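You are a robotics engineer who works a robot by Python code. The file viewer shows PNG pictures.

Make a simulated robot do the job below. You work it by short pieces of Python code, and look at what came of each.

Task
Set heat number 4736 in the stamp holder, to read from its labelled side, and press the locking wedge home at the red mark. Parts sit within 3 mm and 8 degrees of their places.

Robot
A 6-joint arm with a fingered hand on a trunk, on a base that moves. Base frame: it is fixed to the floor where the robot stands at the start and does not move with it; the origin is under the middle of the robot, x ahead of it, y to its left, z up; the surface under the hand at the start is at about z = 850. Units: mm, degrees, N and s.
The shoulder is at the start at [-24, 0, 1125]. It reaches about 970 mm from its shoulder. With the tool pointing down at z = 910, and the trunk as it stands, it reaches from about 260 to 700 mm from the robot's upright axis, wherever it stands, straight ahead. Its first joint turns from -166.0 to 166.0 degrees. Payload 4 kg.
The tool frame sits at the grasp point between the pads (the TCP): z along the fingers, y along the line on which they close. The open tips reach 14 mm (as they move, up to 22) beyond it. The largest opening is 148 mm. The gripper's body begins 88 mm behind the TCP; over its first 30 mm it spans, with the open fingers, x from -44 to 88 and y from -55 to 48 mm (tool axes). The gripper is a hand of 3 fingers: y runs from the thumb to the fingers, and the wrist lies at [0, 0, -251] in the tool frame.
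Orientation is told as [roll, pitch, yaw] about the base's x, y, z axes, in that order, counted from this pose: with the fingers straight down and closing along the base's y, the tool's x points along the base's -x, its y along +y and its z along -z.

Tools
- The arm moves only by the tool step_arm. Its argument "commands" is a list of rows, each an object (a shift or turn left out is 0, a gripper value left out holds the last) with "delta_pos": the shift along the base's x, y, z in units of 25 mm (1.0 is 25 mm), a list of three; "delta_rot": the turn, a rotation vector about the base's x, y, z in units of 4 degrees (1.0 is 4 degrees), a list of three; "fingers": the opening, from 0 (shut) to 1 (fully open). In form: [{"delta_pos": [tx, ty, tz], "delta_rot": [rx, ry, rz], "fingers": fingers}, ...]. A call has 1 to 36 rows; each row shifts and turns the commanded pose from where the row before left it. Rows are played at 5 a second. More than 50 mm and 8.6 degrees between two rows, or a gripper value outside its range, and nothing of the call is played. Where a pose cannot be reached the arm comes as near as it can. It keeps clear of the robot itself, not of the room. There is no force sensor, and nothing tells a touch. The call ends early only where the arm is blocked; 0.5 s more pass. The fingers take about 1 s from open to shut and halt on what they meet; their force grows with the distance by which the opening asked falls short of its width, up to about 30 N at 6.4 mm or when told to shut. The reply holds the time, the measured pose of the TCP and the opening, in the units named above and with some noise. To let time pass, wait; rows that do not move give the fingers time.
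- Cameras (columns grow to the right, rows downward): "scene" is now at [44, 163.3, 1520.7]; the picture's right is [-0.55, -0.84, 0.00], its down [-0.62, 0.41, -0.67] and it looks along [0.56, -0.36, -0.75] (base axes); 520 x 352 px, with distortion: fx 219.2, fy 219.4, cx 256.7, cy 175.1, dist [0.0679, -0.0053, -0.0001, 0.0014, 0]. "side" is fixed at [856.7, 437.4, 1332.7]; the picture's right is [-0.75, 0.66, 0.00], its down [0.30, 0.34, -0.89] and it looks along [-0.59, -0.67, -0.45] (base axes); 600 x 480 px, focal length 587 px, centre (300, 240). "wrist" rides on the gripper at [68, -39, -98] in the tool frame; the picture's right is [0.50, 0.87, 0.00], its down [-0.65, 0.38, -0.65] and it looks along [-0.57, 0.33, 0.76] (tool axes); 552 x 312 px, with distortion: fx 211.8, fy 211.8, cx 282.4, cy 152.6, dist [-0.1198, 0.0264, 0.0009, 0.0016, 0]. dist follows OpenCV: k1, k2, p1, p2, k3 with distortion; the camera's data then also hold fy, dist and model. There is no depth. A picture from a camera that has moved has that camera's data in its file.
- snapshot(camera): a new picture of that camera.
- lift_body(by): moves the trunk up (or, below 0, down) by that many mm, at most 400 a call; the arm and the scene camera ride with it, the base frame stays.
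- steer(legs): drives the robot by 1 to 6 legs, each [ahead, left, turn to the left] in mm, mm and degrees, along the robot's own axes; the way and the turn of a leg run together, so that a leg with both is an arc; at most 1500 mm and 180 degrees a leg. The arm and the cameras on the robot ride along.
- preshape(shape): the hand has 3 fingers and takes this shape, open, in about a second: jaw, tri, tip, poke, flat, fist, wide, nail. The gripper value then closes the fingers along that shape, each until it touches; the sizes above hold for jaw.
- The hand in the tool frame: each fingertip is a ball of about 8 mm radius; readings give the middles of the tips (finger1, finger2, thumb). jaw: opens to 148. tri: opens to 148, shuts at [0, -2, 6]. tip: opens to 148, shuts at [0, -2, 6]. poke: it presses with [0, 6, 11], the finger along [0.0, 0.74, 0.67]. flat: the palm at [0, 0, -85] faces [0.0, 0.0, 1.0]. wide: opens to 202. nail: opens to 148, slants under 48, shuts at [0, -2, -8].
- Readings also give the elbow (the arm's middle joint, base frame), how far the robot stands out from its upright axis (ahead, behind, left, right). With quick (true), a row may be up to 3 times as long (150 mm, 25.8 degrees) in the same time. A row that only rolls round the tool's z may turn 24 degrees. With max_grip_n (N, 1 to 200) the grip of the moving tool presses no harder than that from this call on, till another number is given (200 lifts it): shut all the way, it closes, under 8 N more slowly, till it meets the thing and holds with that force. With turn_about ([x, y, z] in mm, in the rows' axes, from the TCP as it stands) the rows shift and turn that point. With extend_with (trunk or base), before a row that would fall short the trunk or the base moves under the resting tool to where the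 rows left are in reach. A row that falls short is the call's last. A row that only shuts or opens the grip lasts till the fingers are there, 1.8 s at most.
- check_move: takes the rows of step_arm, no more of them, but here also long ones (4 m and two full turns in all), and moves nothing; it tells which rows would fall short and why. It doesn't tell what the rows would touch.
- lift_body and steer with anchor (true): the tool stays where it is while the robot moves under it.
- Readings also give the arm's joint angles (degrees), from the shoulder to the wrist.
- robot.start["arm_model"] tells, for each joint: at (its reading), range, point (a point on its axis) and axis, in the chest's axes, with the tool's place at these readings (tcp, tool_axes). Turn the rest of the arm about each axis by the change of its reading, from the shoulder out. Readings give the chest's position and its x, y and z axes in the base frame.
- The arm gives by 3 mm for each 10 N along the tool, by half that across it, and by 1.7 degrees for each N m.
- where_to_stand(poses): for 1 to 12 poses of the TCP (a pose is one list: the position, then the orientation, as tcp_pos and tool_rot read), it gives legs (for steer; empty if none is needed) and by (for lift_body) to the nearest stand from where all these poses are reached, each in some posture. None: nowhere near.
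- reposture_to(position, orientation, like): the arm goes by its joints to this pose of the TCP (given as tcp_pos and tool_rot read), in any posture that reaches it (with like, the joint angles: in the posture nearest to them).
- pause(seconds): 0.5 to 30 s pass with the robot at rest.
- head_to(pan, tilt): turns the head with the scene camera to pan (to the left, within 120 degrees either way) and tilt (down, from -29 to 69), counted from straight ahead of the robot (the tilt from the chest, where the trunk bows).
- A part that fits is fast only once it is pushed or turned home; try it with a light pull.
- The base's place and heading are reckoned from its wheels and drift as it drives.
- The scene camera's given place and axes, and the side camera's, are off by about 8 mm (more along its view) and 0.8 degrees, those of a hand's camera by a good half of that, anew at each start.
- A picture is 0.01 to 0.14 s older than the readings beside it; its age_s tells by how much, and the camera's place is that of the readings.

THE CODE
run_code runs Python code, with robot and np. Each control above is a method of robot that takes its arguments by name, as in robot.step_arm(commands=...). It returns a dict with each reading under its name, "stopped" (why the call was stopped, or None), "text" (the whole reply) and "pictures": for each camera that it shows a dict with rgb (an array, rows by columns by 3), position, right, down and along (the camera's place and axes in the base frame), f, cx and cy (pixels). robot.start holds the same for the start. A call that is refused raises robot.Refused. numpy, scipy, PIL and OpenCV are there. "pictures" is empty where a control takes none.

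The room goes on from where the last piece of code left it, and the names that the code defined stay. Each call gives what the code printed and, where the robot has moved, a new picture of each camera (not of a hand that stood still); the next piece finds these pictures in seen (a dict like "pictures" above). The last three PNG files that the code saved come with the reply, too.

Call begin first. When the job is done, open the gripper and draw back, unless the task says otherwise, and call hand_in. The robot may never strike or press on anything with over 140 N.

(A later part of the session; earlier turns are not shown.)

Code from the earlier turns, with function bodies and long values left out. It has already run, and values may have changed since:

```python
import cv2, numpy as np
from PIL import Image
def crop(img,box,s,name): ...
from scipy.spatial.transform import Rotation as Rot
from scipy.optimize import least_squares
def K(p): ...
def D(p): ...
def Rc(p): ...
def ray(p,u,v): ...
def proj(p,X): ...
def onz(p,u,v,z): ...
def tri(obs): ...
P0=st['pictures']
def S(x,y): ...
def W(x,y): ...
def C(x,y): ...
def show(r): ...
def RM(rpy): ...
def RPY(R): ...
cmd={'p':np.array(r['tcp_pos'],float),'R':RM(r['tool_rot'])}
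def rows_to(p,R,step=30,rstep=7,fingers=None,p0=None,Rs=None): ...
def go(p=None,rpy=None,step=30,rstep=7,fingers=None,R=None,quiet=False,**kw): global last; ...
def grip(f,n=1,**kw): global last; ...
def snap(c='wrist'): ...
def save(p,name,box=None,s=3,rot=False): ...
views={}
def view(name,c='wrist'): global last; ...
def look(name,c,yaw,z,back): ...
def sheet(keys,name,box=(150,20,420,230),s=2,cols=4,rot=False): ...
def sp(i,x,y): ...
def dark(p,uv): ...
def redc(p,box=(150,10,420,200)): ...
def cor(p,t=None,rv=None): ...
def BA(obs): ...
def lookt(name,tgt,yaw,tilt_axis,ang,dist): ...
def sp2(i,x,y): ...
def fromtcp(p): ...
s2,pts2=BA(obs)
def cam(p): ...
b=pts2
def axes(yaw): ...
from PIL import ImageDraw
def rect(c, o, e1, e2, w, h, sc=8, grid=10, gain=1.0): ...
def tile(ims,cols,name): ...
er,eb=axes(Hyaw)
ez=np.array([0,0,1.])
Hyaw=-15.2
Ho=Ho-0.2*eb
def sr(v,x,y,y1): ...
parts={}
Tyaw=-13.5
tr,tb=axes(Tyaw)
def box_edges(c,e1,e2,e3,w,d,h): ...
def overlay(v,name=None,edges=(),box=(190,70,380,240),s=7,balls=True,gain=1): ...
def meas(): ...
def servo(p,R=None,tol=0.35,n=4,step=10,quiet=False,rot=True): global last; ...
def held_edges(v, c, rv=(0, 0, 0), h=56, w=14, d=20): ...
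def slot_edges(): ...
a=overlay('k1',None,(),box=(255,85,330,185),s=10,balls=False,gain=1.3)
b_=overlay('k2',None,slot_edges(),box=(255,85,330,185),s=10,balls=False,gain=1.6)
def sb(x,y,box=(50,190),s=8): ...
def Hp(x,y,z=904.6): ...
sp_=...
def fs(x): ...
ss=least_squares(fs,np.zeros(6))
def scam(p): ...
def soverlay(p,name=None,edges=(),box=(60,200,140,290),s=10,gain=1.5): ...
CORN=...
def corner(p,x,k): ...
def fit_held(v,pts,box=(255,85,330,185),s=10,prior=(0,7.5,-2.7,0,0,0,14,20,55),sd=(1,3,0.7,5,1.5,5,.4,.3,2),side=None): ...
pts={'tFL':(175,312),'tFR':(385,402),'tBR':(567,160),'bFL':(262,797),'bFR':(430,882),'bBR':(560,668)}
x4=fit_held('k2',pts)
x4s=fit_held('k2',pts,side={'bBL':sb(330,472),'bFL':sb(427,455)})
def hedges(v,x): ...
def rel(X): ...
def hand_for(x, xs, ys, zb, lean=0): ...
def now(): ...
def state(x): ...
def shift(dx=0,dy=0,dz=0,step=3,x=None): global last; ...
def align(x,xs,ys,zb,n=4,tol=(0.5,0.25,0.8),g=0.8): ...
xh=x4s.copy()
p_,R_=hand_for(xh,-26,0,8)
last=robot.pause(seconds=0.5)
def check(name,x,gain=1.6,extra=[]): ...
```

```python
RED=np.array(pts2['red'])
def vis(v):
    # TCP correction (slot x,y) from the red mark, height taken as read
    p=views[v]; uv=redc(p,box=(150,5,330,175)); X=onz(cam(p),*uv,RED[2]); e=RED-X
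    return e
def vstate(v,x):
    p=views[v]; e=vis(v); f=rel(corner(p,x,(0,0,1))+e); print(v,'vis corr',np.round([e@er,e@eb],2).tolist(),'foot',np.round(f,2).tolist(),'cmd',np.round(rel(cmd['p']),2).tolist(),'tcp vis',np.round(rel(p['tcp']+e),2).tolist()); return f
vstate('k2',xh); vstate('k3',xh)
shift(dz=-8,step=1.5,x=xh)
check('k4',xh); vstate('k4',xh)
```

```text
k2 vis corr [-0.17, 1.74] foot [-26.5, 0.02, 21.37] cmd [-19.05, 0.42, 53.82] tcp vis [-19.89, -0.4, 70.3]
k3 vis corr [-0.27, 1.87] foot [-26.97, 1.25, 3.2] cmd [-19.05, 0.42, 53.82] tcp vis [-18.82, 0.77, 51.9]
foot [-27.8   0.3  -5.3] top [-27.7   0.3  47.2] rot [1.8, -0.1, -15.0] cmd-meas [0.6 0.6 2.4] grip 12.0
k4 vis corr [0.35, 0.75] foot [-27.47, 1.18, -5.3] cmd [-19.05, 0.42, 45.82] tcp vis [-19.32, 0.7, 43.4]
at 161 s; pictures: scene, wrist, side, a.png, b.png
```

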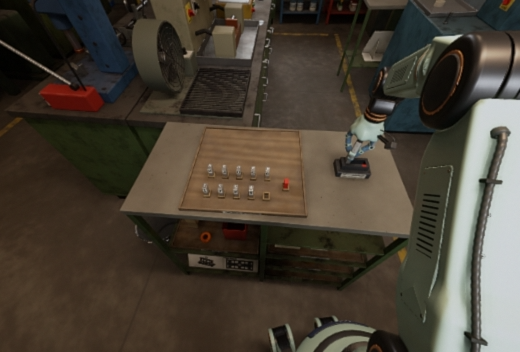

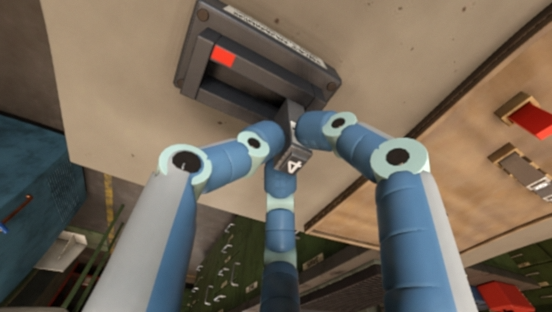

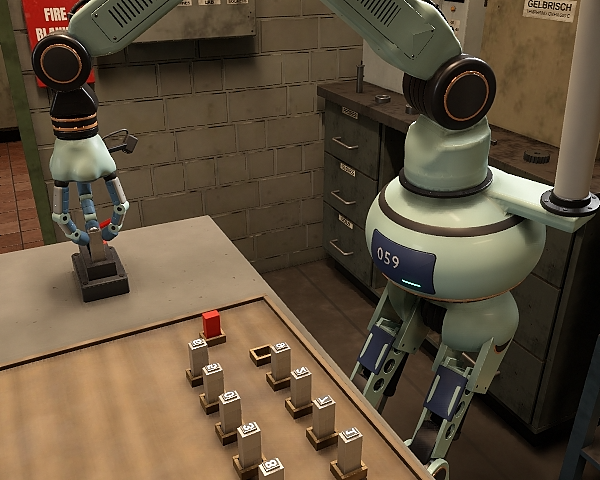

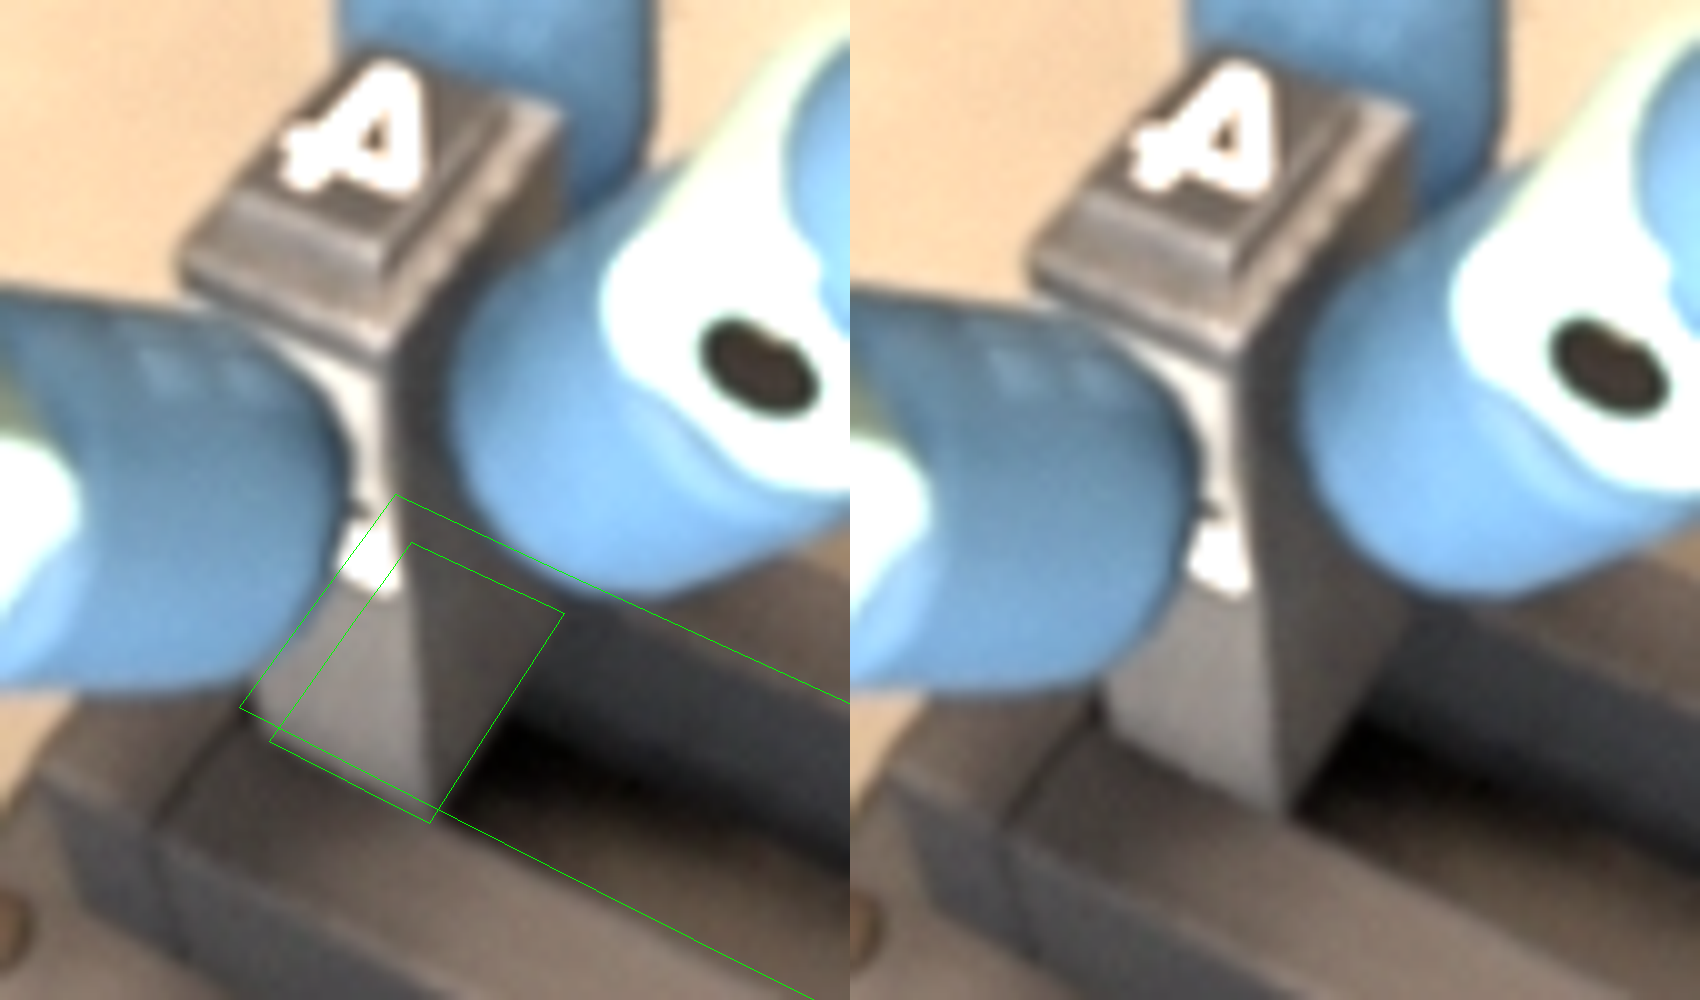

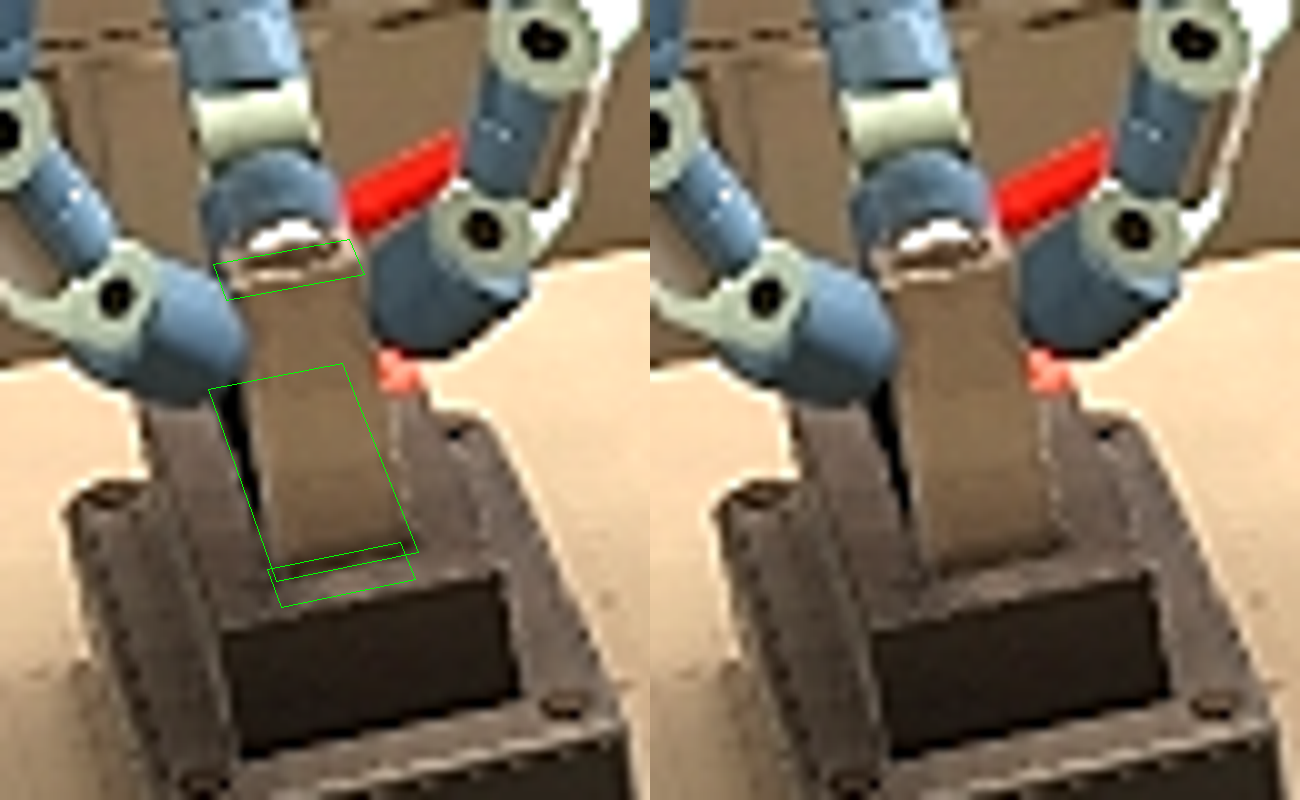

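```python
def slip(v0,v1,box=(277,146,312,178)):
    a=views[v0]['rgb'].astype(np.float32).mean(2); b_=views[v1]['rgb'].astype(np.float32).mean(2)
    T=a[box[1]+8:box[3]-4,box[0]+8:box[2]-6]
    W_=np.float32([[1,0,box[0]+8],[0,1,box[1]+8]])
    try:
        cc,W2=cv2.findTransformECC(T,b_,W_.copy(),cv2.MOTION_TRANSLATION,(3,100,1e-5),None,1)
        return np.round(W2[:,2]-W_[:,2],2).tolist(),round(cc,2)
    except Exception as e: return 'lost'
shift(dy=-0.3,dz=-14,step=2,x=xh); view('k5'); vstate('k5',xh); print(slip('k3','k5'))
shift(dx=-1.3,step=1,x=xh); view('k5'); vstate('k5',xh); print(slip('k3','k5'))
for i in range(4):
    shift(dz=-2,step=1,x=xh); view('k6'); vstate('k6',xh); s_=slip('k3','k6'); print(s_)
    if s_=='lost' or abs(s_[0][1])>0.5: break
check('k6',xh)
```

```text
foot [-27.1   1.1 -18.9] top [-27.    1.   33.6] rot [1.8, -0.1, -15.0] cmd-meas [-0.1 -0.4  2. ] grip 12.0
k5 vis corr [-0.38, 0.07] foot [-27.44, 1.13, -18.9] cmd [-19.05, 0.12, 31.82] tcp vis [-19.29, 0.64, 29.8]
([-0.009999999776482582, -0.029999999329447746], 1.0)
foot [-27.1  -0.3 -19.8] top [-27.   -0.3  32.7] rot [1.8, -0.1, -15.0] cmd-meas [-1.4  0.9  2.9] grip 12.0
k5 vis corr [-1.39, 1.53] foot [-28.39, 1.25, -19.7] cmd [-20.35, 0.12, 31.82] tcp vis [-20.24, 0.76, 29.0]
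([0.009999999776482582, -0.0], 1.0)
foot [-28.2  -0.2 -20.5] top [-28.1  -0.2  32. ] rot [1.8, -0.1, -15.0] cmd-meas [-0.3  0.8  1.6] grip 12.0
k6 vis corr [-0.69, 1.39] foot [-28.86, 1.21, -20.5] cmd [-20.35, 0.12, 29.82] tcp vis [-20.71, 0.72, 28.2]
([-0.009999999776482582, -0.009999999776482582], 1.0)
foot [-27.5   0.4 -22.1] top [-27.4   0.4  30.4] rot [1.8, -0.1, -15.0] cmd-meas [-1.   0.2  1.2] grip 12.0
k6 vis corr [-1.38, 0.61] foot [-28.89, 1.02, -22.0] cmd [-20.35, 0.12, 27.82] tcp vis [-20.74, 0.53, 26.7]
([-0.009999999776482582, -0.009999999776482582], 1.0)
foot [-28.8   0.6 -24.2] top [-28.7   0.6  28.3] rot [1.8, -0.1, -15.0] cmd-meas [0.3 0.  1.3] grip 12.0
k6 vis corr [-0.06, 0.77] foot [-28.85, 1.35, -24.1] cmd [-20.35, 0.12, 25.82] tcp vis [-20.7, 0.86, 24.6]
([-0.0, -0.019999999552965164], 1.0)
foot [-27.7   0.2 -25.7] top [-27.6   0.1  26.8] rot [1.8, -0.2, -15.0] cmd-meas [-0.8  0.5  0.8] grip 11.9
k6 vis corr [-1.05, 1.29] foot [-28.79, 1.52, -25.7] cmd [-20.35, 0.12, 23.82] tcp vis [-20.64, 0.95, 23.0]
([0.38999998569488525, 0.4699999988079071], 1.0)
at 172 s; pictures: scene, wrist, side, a.png, b.png
```

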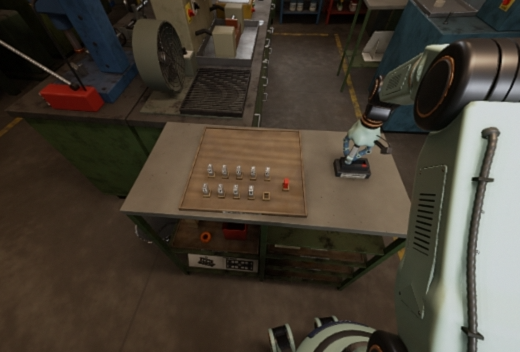

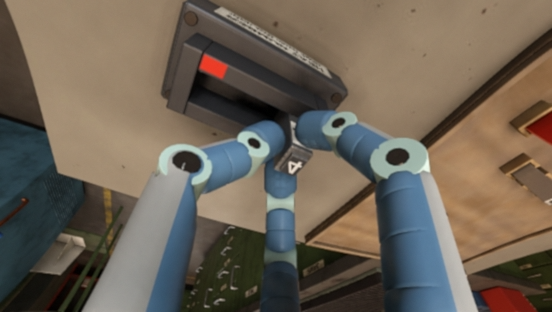

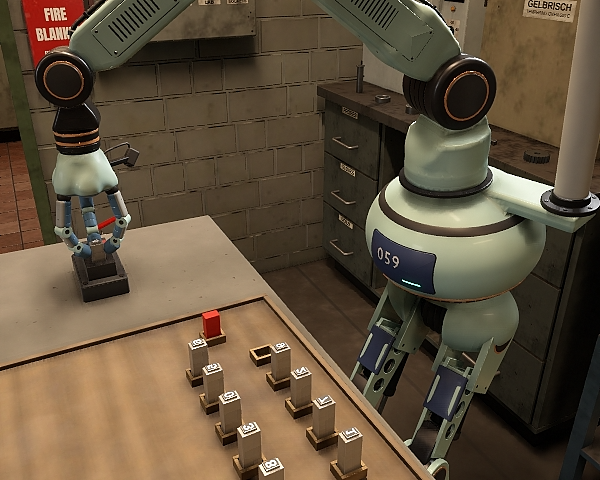

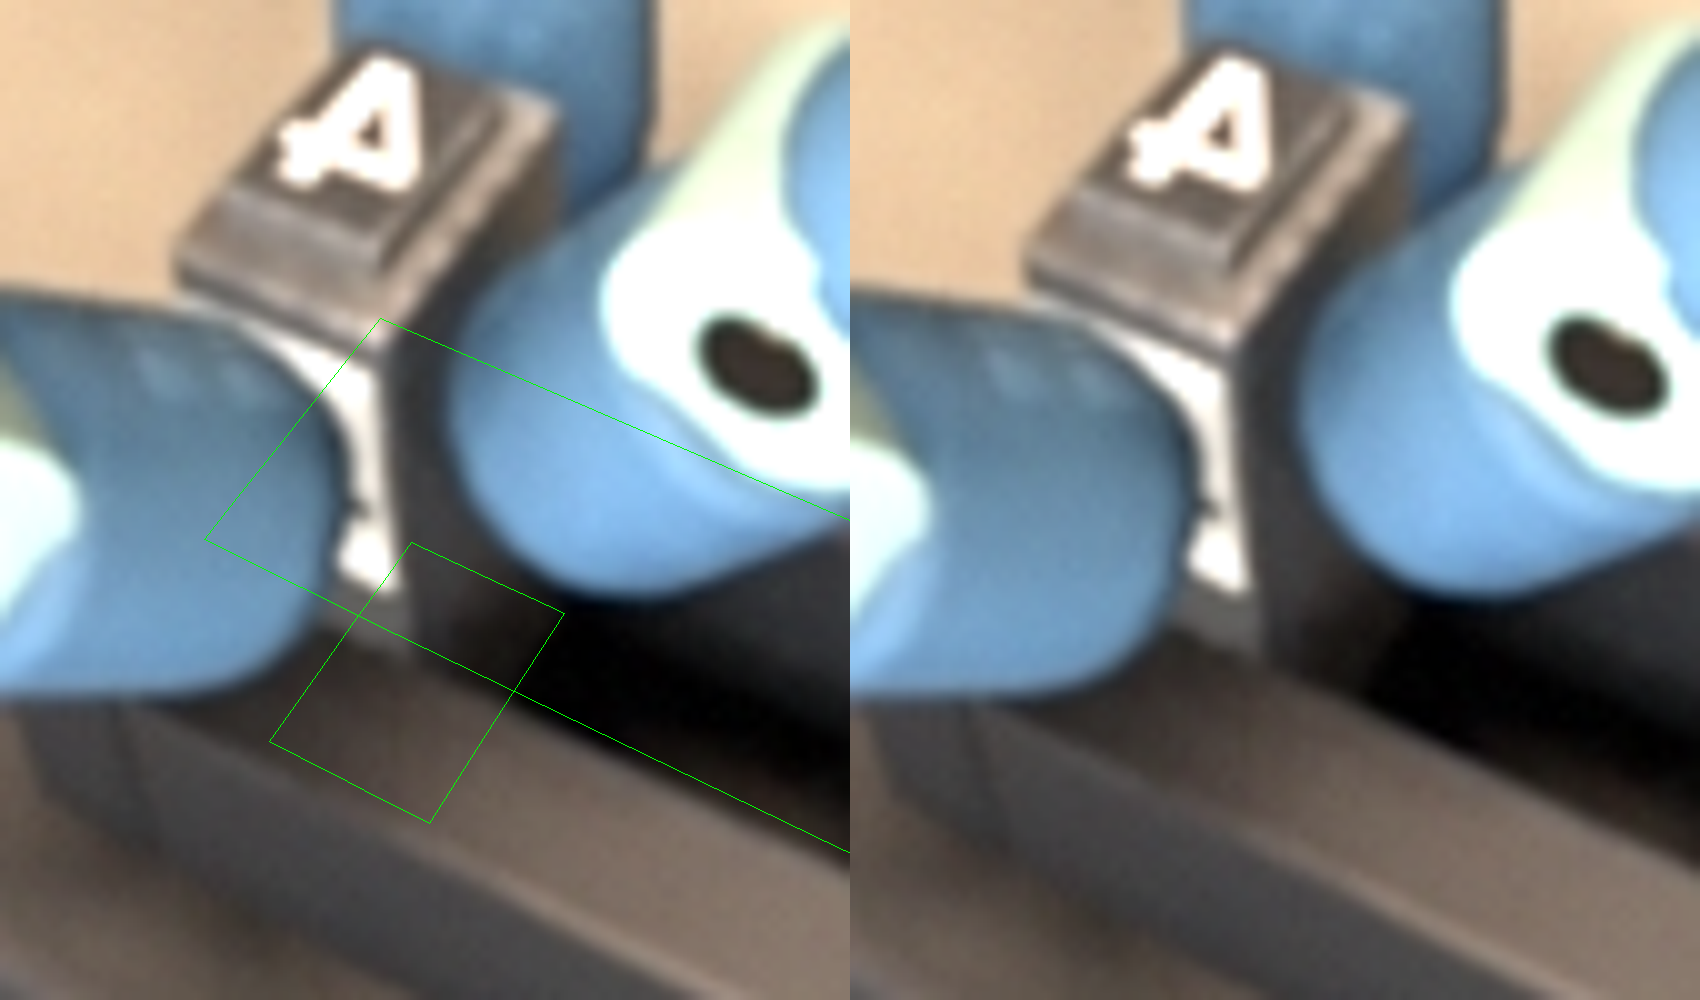

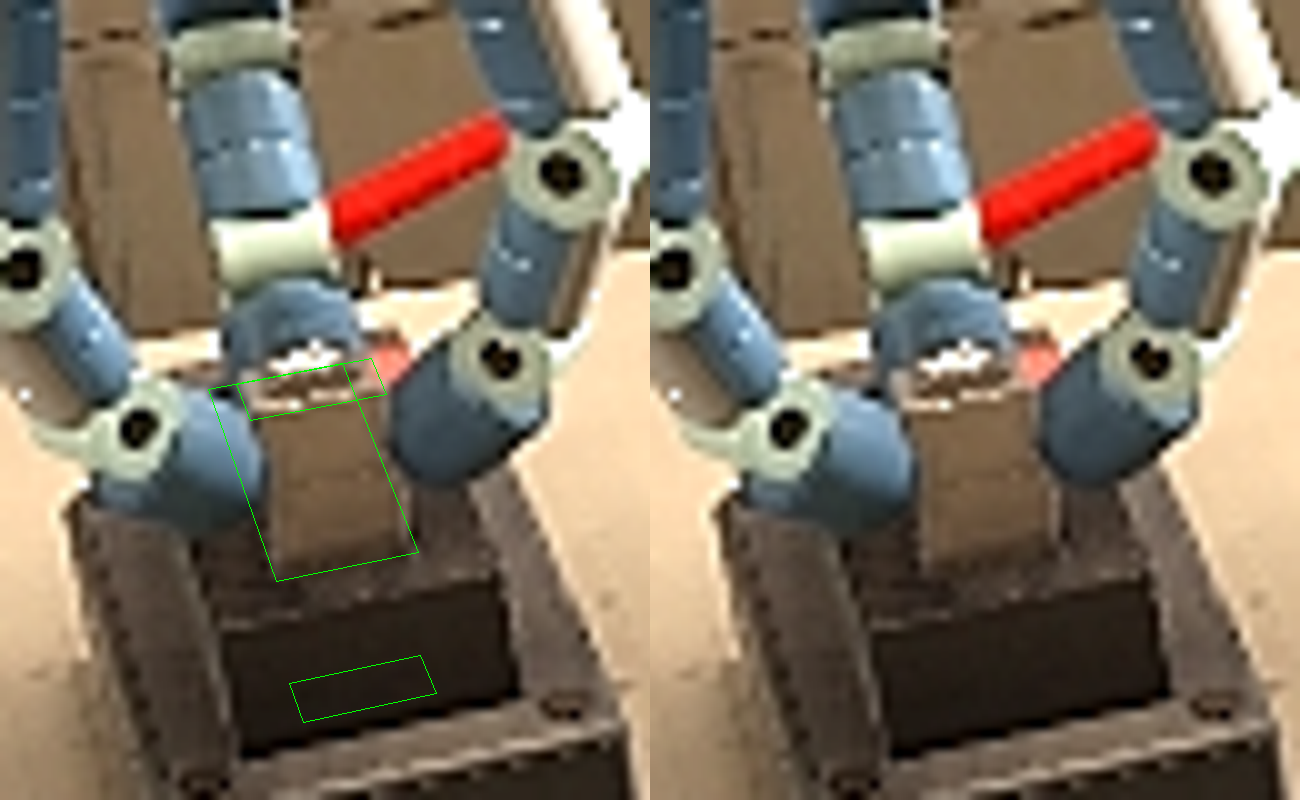

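```python
shift(dz=1.8,step=1); view('k7'); vstate('k7',xh); print(slip('k3','k7'))
for i in range(6):
    shift(dx=-0.5,step=1); view('k8'); vstate('k8',xh); s_=slip('k7','k8'); print(s_)
    if s_=='lost' or np.abs(s_[0]).max()>0.12: break
```

```text
k7 vis corr [-1.01, 1.29] foot [-28.75, 1.51, -25.5] cmd [-20.35, 0.12, 25.62] tcp vis [-20.6, 0.94, 23.2]
([0.33000001311302185, 0.2800000011920929], 1.0)
k8 vis corr [0.65, 0.68] foot [-29.6, 1.37, -25.2] cmd [-20.85, 0.12, 25.62] tcp vis [-21.45, 0.79, 23.5]
([0.1899999976158142, 0.09000000357627869], 1.0)
at 175 s; pictures: scene, wrist, side
```

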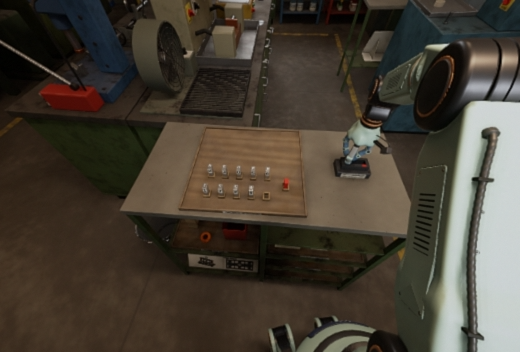

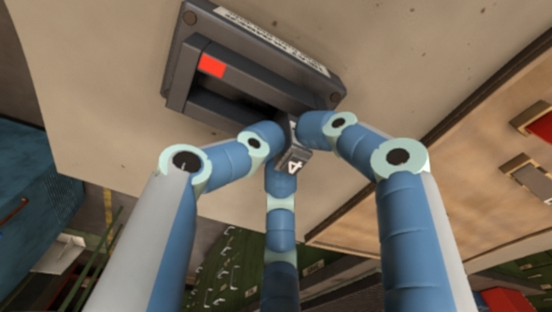

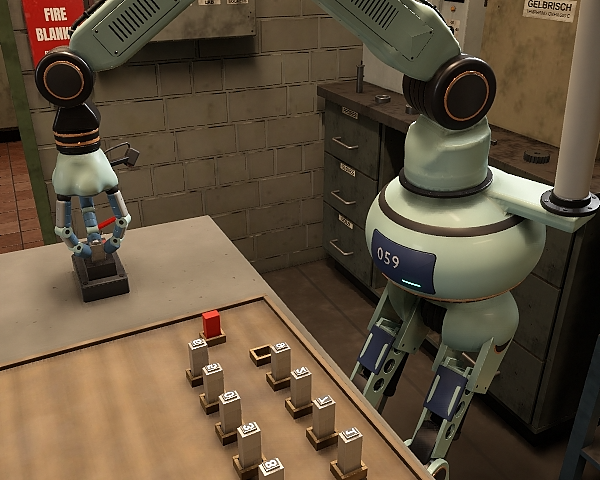

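```python
def release(f0=0.09,f1=0.22,n=5):
    global last
    last=robot.step_arm(commands=[{'fingers':float(f)} for f in np.linspace(f0,f1,n)]); last=robot.pause(seconds=0.6); print('released',last['grip_width'],last['fingertips'])
release()
go(cmd['p']+ez*35,step=5)
grip(0.6)
def inspect(name):
    go(Ho+er*0-eb*15+ez*62,[0,0,Hyaw-30]); view(name)
    c=cam(name); e=vis(name); c['position']=c['position']+e; views[name]['c']=c; print('vis',e)
    return c
c=inspect('i1')
tile([rect(c,Hp(0,-10,915),er,ez,100,60,sc=12,gain=1.3),rect(c,Hp(0,0,932.5),er,eb,100,60,sc=12,gain=1.3)],1,'a.png')
```

```text
released 31.6 [[21.6, 11.8, 6.4], [-20.9, 12.6, 5.7], [-0.7, -23.6, 6.0]]
cmd [ 559.9 -374.4  965.2] [  1.7  -0.1 -15.3] meas [558.9, -372.7, 963.0] [1.8, -0.2, -15.0] grip 31.6
grip 0.6 88.7 [[44.6, 25.7, 6.5], [-45.4, 25.9, 5.8], [0.4, -52.1, 5.5]] [559.1, -372.7, 962.9] [1.8, -0.1, -15.0]
cmd [ 539.8 -390.6  966.6] [  0.    0.  -45.2] meas [538.2, -390.7, 963.7] [0.1, -0.1, -45.2] grip 88.8
vis [1.7 0.6 0. ]
at 182 s; pictures: scene, wrist, side, a.png
```

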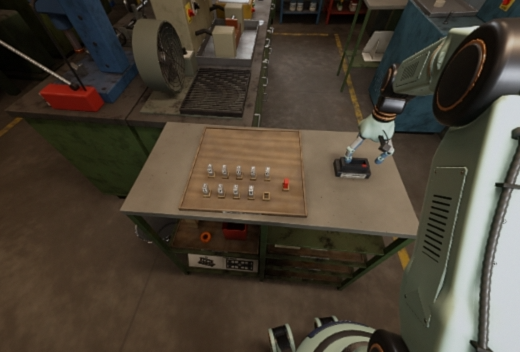

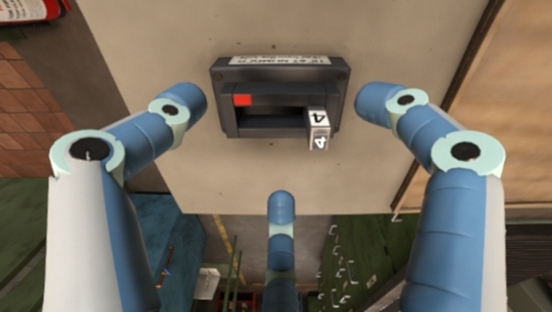

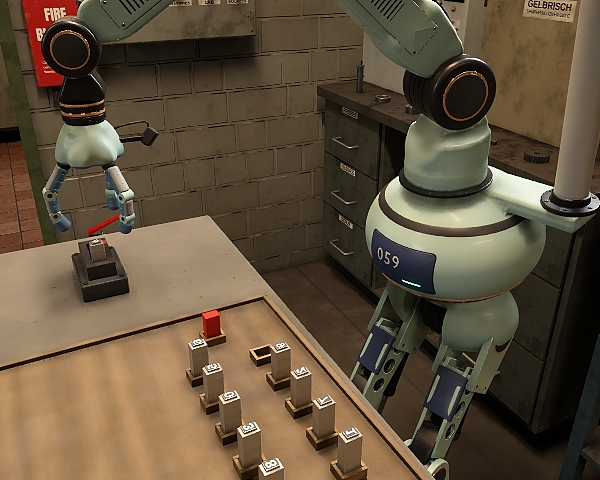

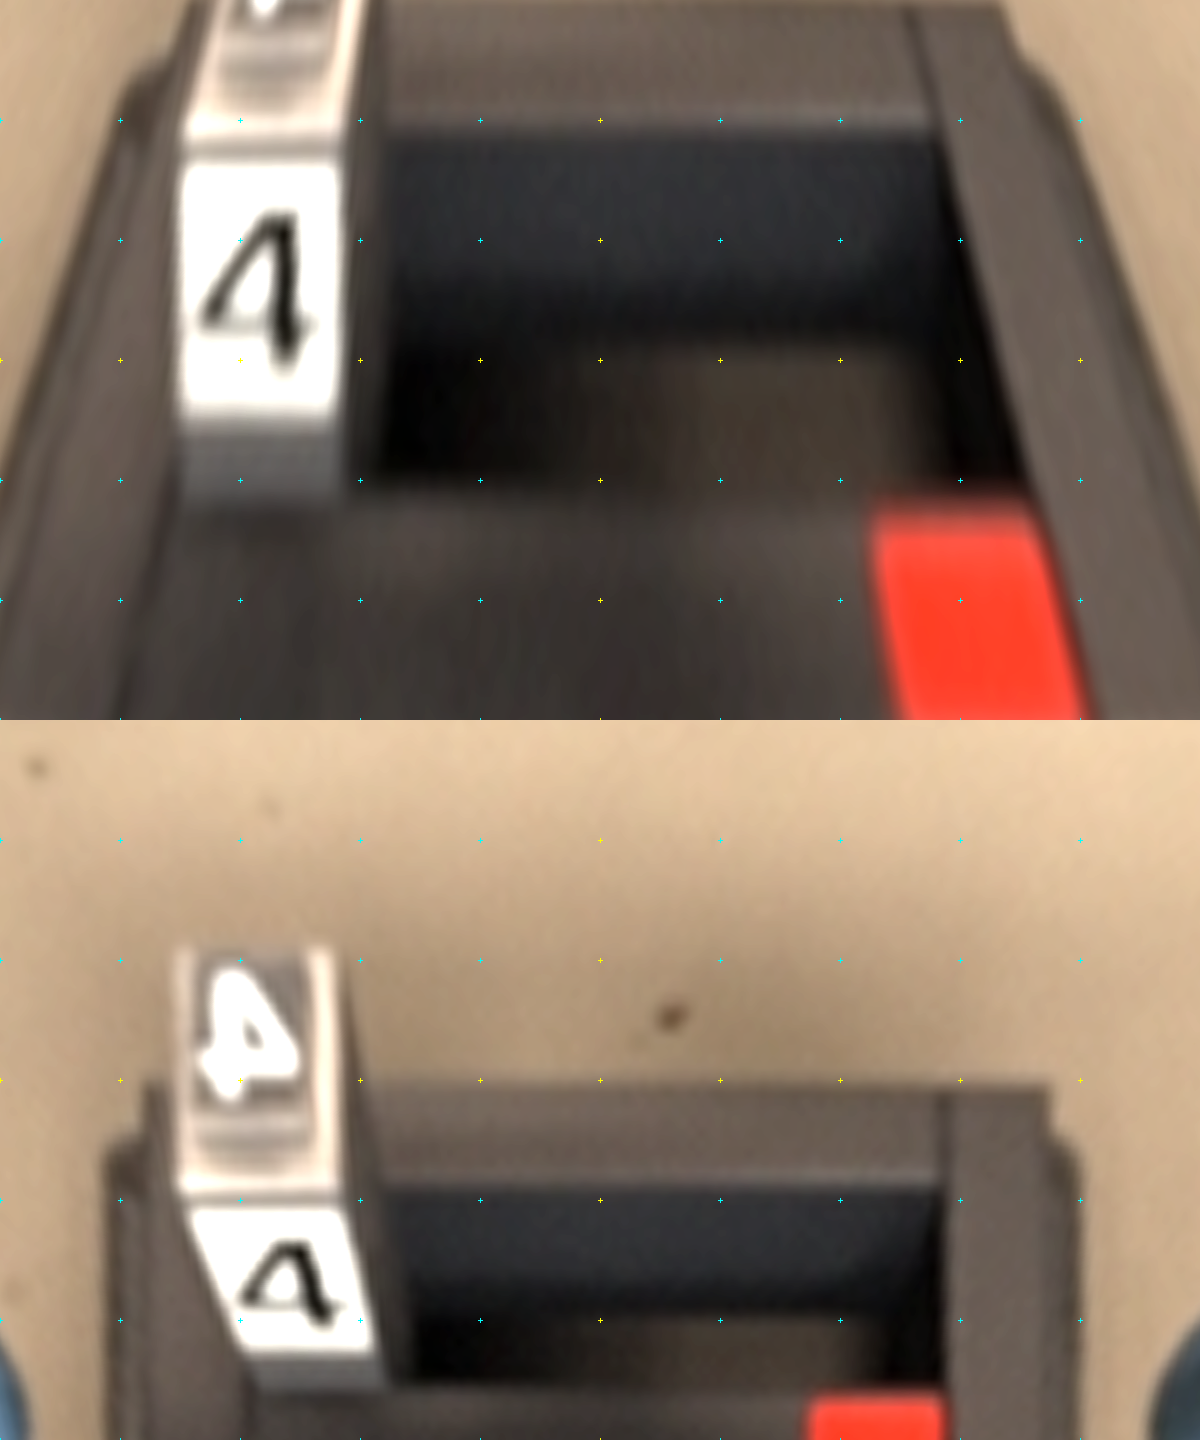

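```python
go(cmd['p']+ez*25)
P7=parts['7'].copy(); P7[2]=911.3
go(P7+ez*75,[0,0,Tyaw],fingers=0.21,step=35)
go(P7+tr*0+ez*20+np.array([0.5,-0.7,1]),step=8)
view('g'); print(last['fingertips'])
def hoverpic(v,Pc,h=52):
    a=overlay(v,None,box_edges(Pc,tr,tb,ez,13.6,20,h),box=(245,70,330,170),s=10,balls=False,gain=1.3)
    a2=overlay(v,None,(),box=(245,70,330,170),s=10,balls=False,gain=1.3)
    tile([a2,a],2,'a.png')
hoverpic('g',P7)
```

```text
cmd [ 539.8 -390.6  991.6] [  0.    0.  -45.2] meas [538.9, -390.9, 990.8] [0.2, -0.1, -45.1] grip 88.8
cmd [521.9  97.2 986.3] [  0.    0.  -13.5] meas [519.4, 97.1, 982.6] [-0.3, 0.0, -13.5] grip 30.9
cmd [522.4  96.5 932.3] [  0.    0.  -13.5] meas [521.8, 96.5, 931.7] [-0.2, 0.0, -13.5] grip 30.9
[[21.3, 12.1, 4.7], [-21.1, 11.9, 6.0], [0.5, -22.3, 6.2]]
at 189 s; pictures: scene, wrist, side, a.png
```

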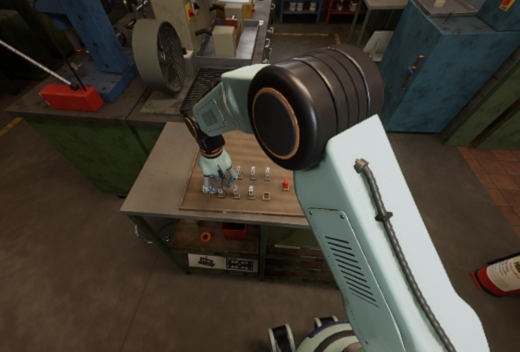

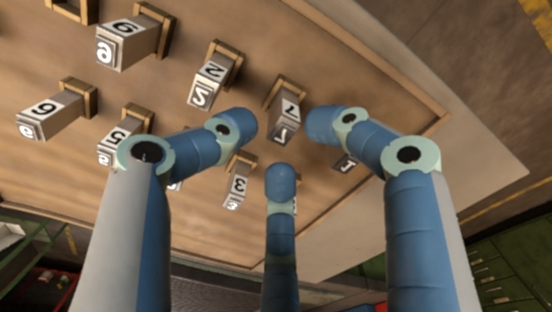

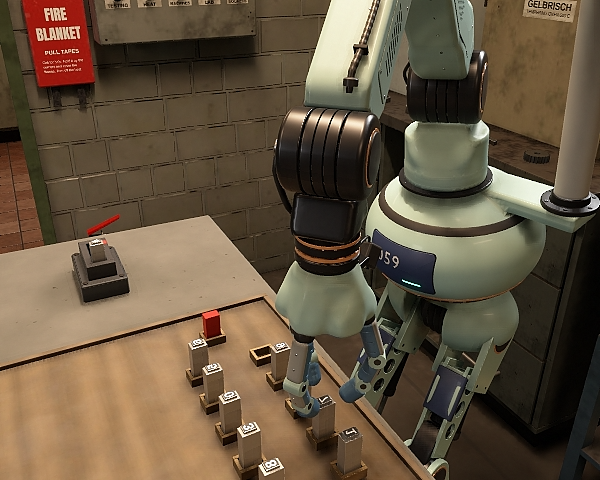

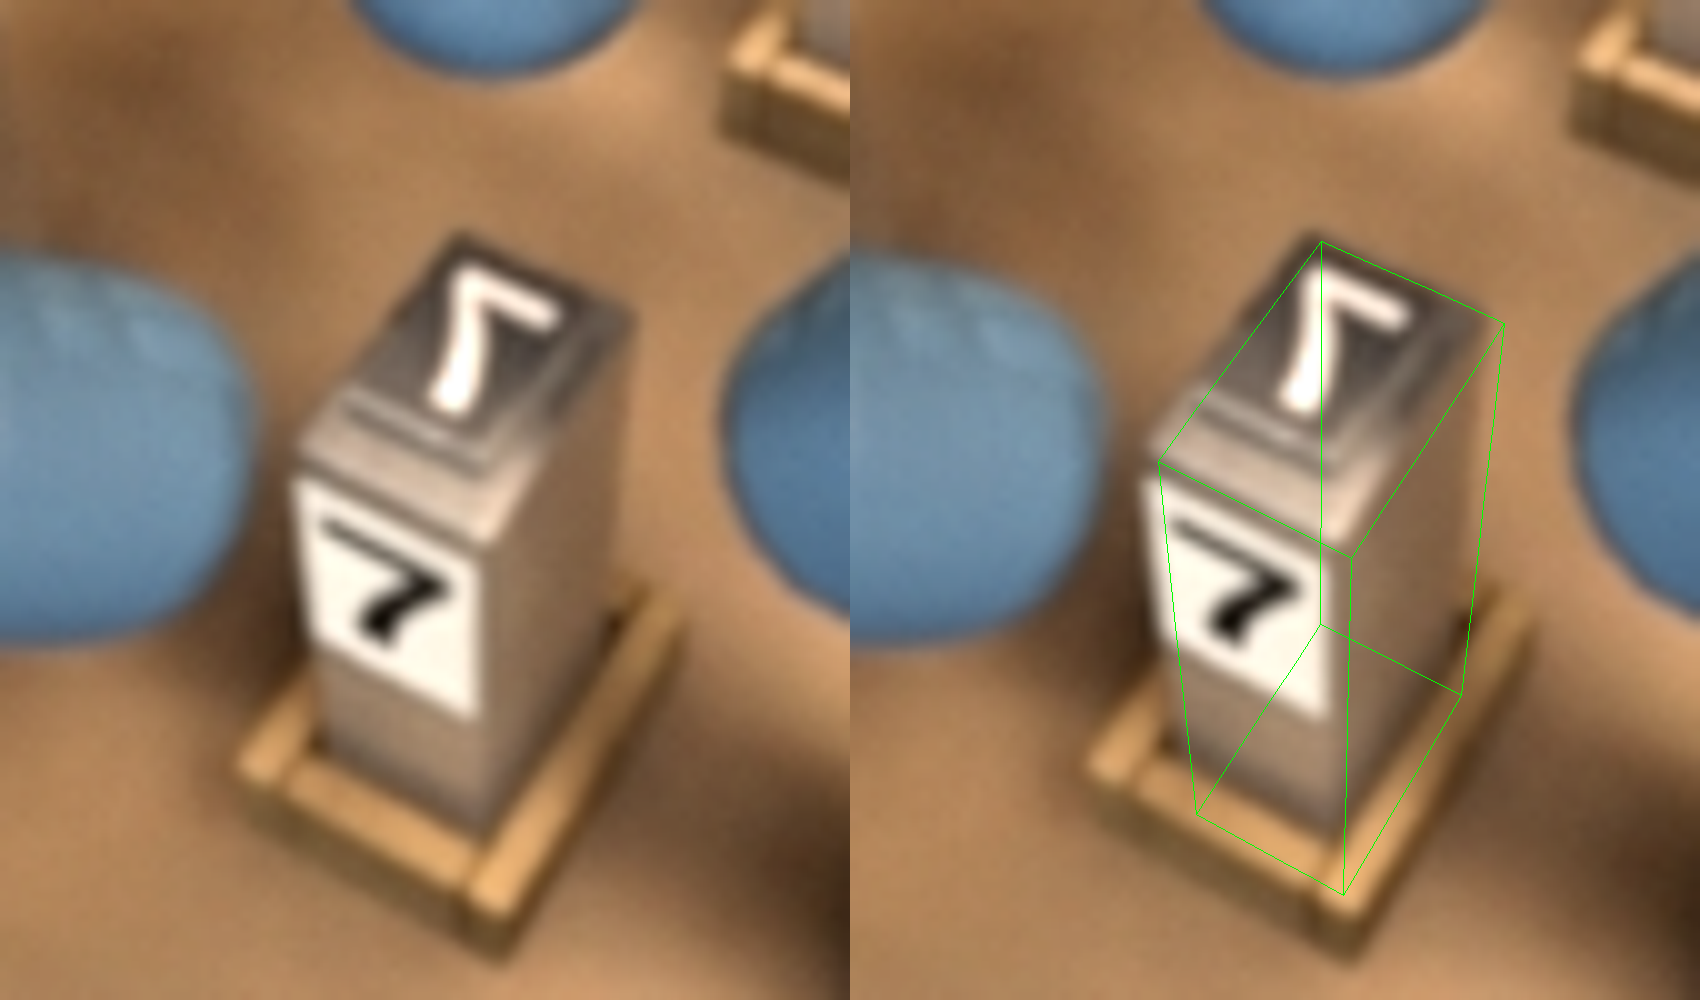

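```python
def top_from(v,pts,z,box=(245,70,330,170),s=10):
    c=cam(v); Xs={k:onz(c,box[2]-(x+.5)/s-.5,box[3]-(y+.5)/s-.5,z) for k,(x,y) in pts.items()}
    cs=[X-tr*CORN[k][0]*6.8-tb*CORN[k][1]*10 for k,X in Xs.items()]; c0=np.mean(cs,0)
    d=c0-views[v]['tcp']; print('centre',c0,'rel tcp right,back,up',np.round([d@tr,d@tb,d[2]],2).tolist(),'spread',np.std(cs,0)); return c0,d
c7,d=top_from('g',{'tFL':(297,452),'tFR':(490,552),'tBR':(637,315)},911.3)
go(cmd['p']+np.r_[d[:2],0],step=2); go(cmd['p']+ez*(d[2]-1.5),step=4)
view('g'); print(last['fingertips'])
overlay('g','a.png',box_edges(c7,tr,tb,ez,13.6,20,52)[:4],box=(160,50,380,200),s=7,balls=False)
save(snap('side'),'b.png',box=(260,340,400,470),s=7)
```

```text
centre [522.1  98.1 911.3] rel tcp right,back,up [-1.64, 0.05, -20.2] spread [0.1 0.2 0. ]
cmd [522.8  98.1 932.3] [  0.    0.  -13.5] meas [522.0, 97.5, 930.9] [-0.2, -0.1, -13.6] grip 30.9
cmd [522.8  98.1 910.6] [  0.    0.  -13.5] meas [523.3, 97.5, 909.4] [-0.2, 0.0, -13.6] grip 30.9
[[21.3, 12.1, 4.7], [-21.1, 11.9, 6.0], [0.5, -22.3, 6.2]]
at 191 s; pictures: scene, wrist, side, a.png, b.png
```

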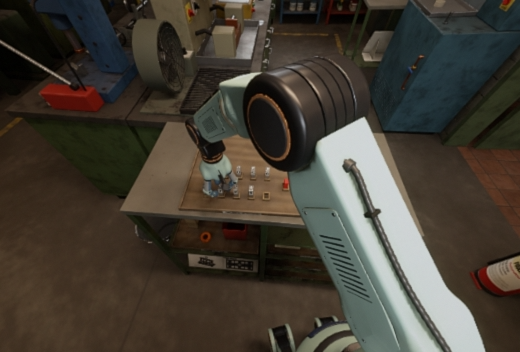

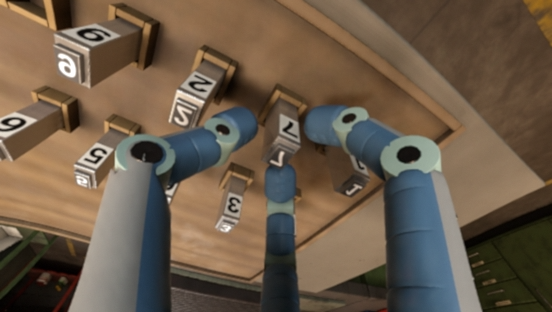

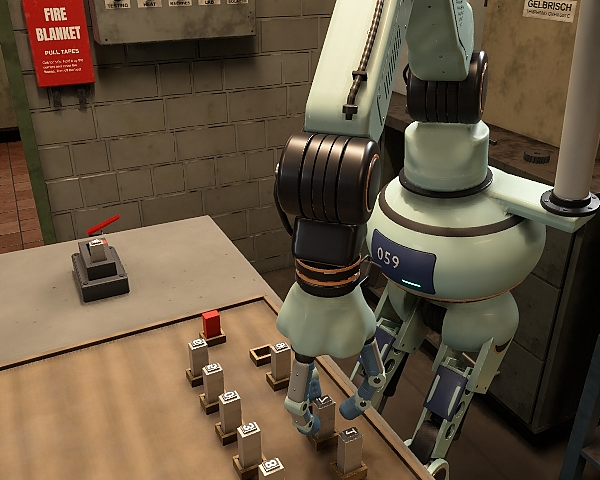

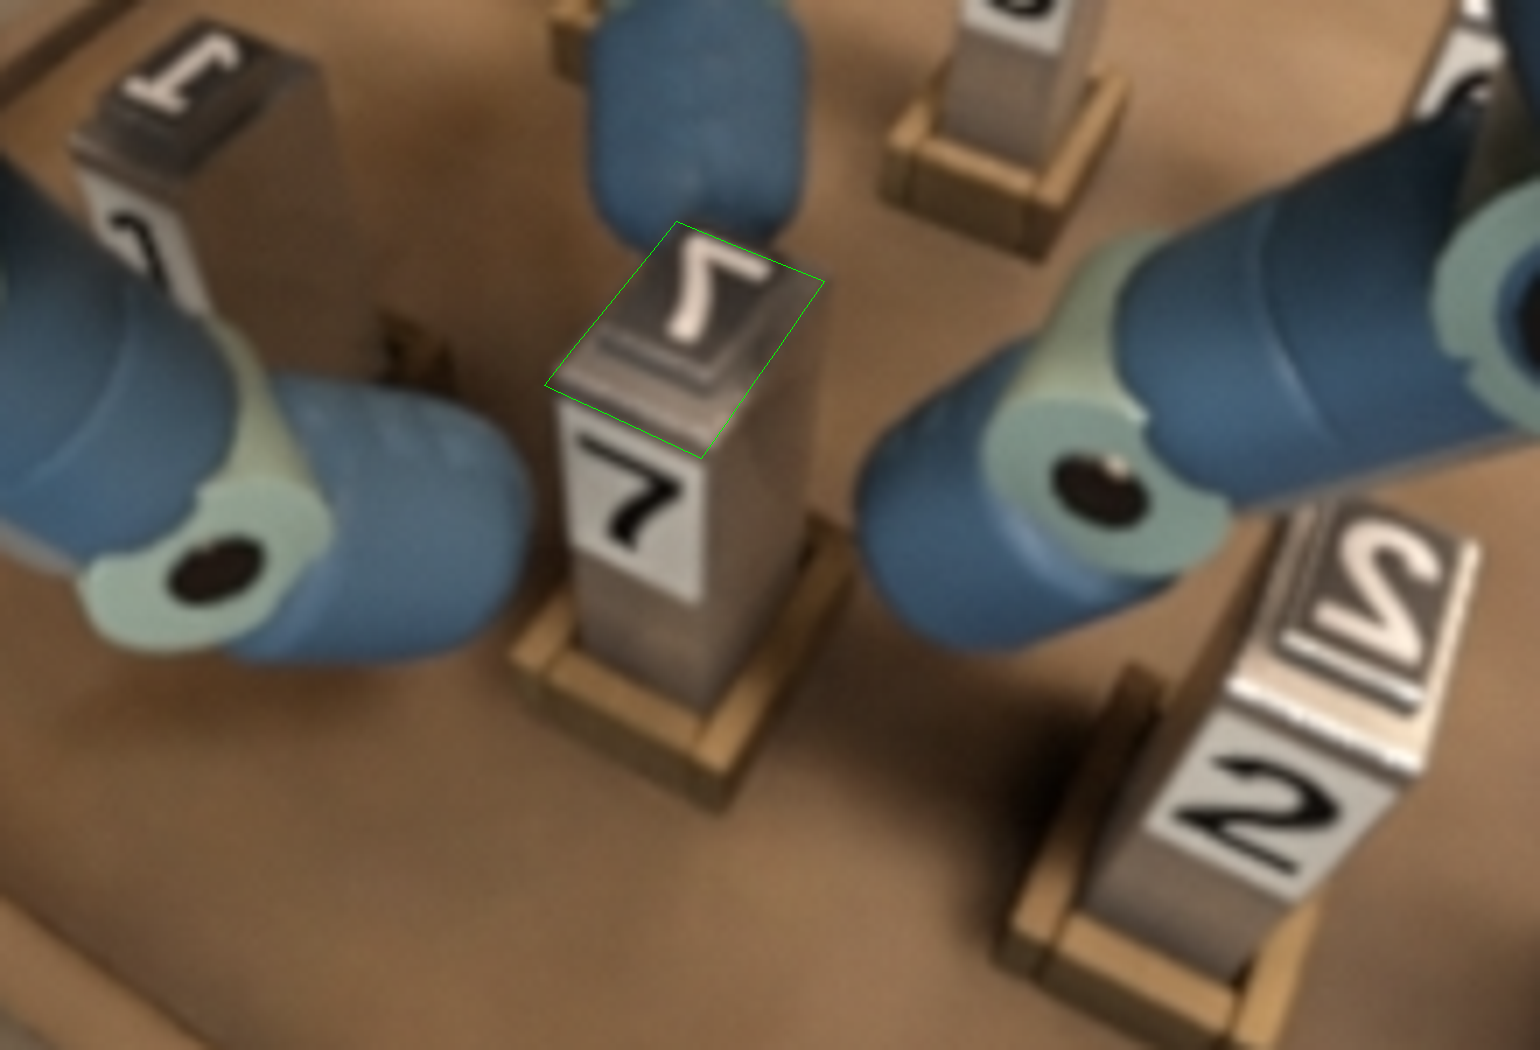

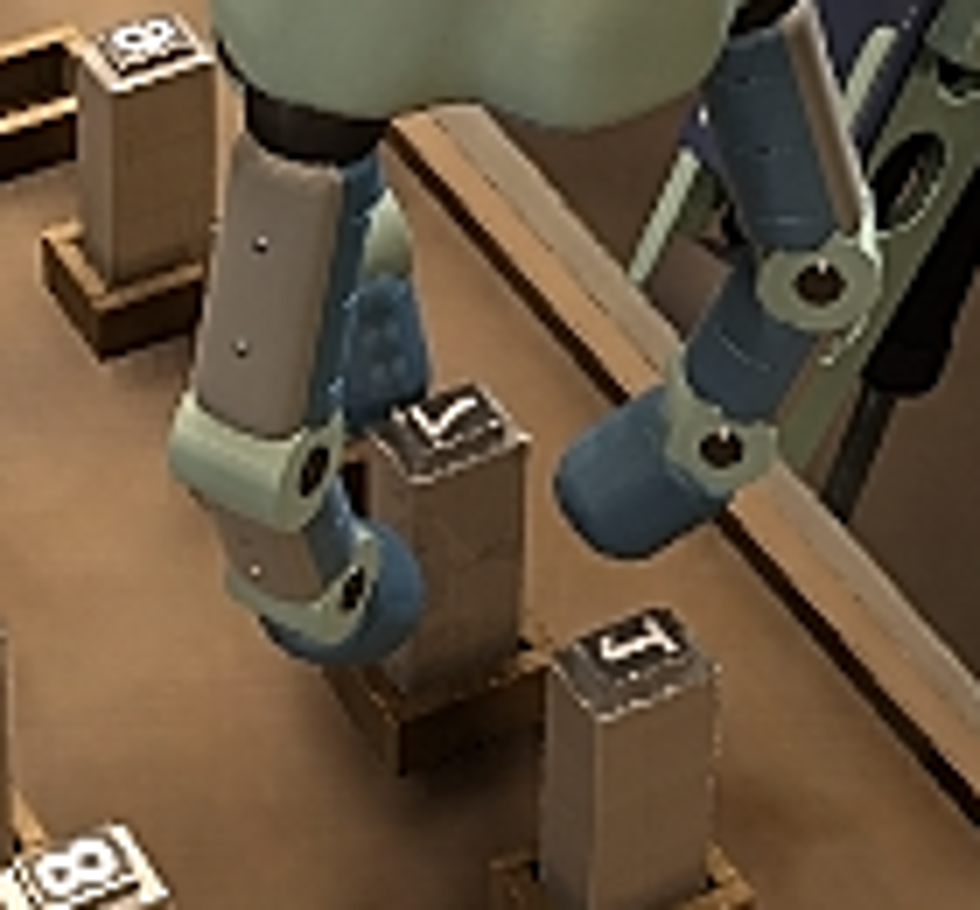

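```python
grip(0.175)
go(cmd['p']+tr*5.0,step=1.5); view('g1'); print(last['fingertips'])
grip(0,max_grip_n=7); view('g2'); print(last['fingertips'])
tile([overlay(k,None,box_edges(c7,tr,tb,ez,13.6,20,52)[:4],box=(160,60,340,190),s=5,balls=False) for k in ('g1','g2')],2,'a.png')
```

```text
grip 0.175 26.4 [[18.1, 9.9, 6.2], [-17.2, 9.8, 4.9], [-0.3, -19.6, 4.4]] [523.3, 97.5, 909.2] [-0.2, -0.1, -13.6]
cmd [521.6  93.2 910.6] [  0.    0.  -13.5] meas [522.2, 93.7, 910.2] [-0.2, -0.1, -13.5] grip 25.9
[[17.8, 9.7, 5.5], [-18.1, 10.5, 5.3], [0.5, -20.7, 5.8]]
grip 0 12.6 [[15.5, 8.3, 5.9], [-15.9, 8.6, 5.3], [-0.1, -6.7, 5.4]] [522.3, 93.6, 909.7] [-0.2, -0.1, -13.5]
[[15.5, 8.3, 5.9], [-15.9, 8.6, 5.3], [-0.1, -6.7, 5.4]]
at 196 s; pictures: scene, wrist, side, a.png
```

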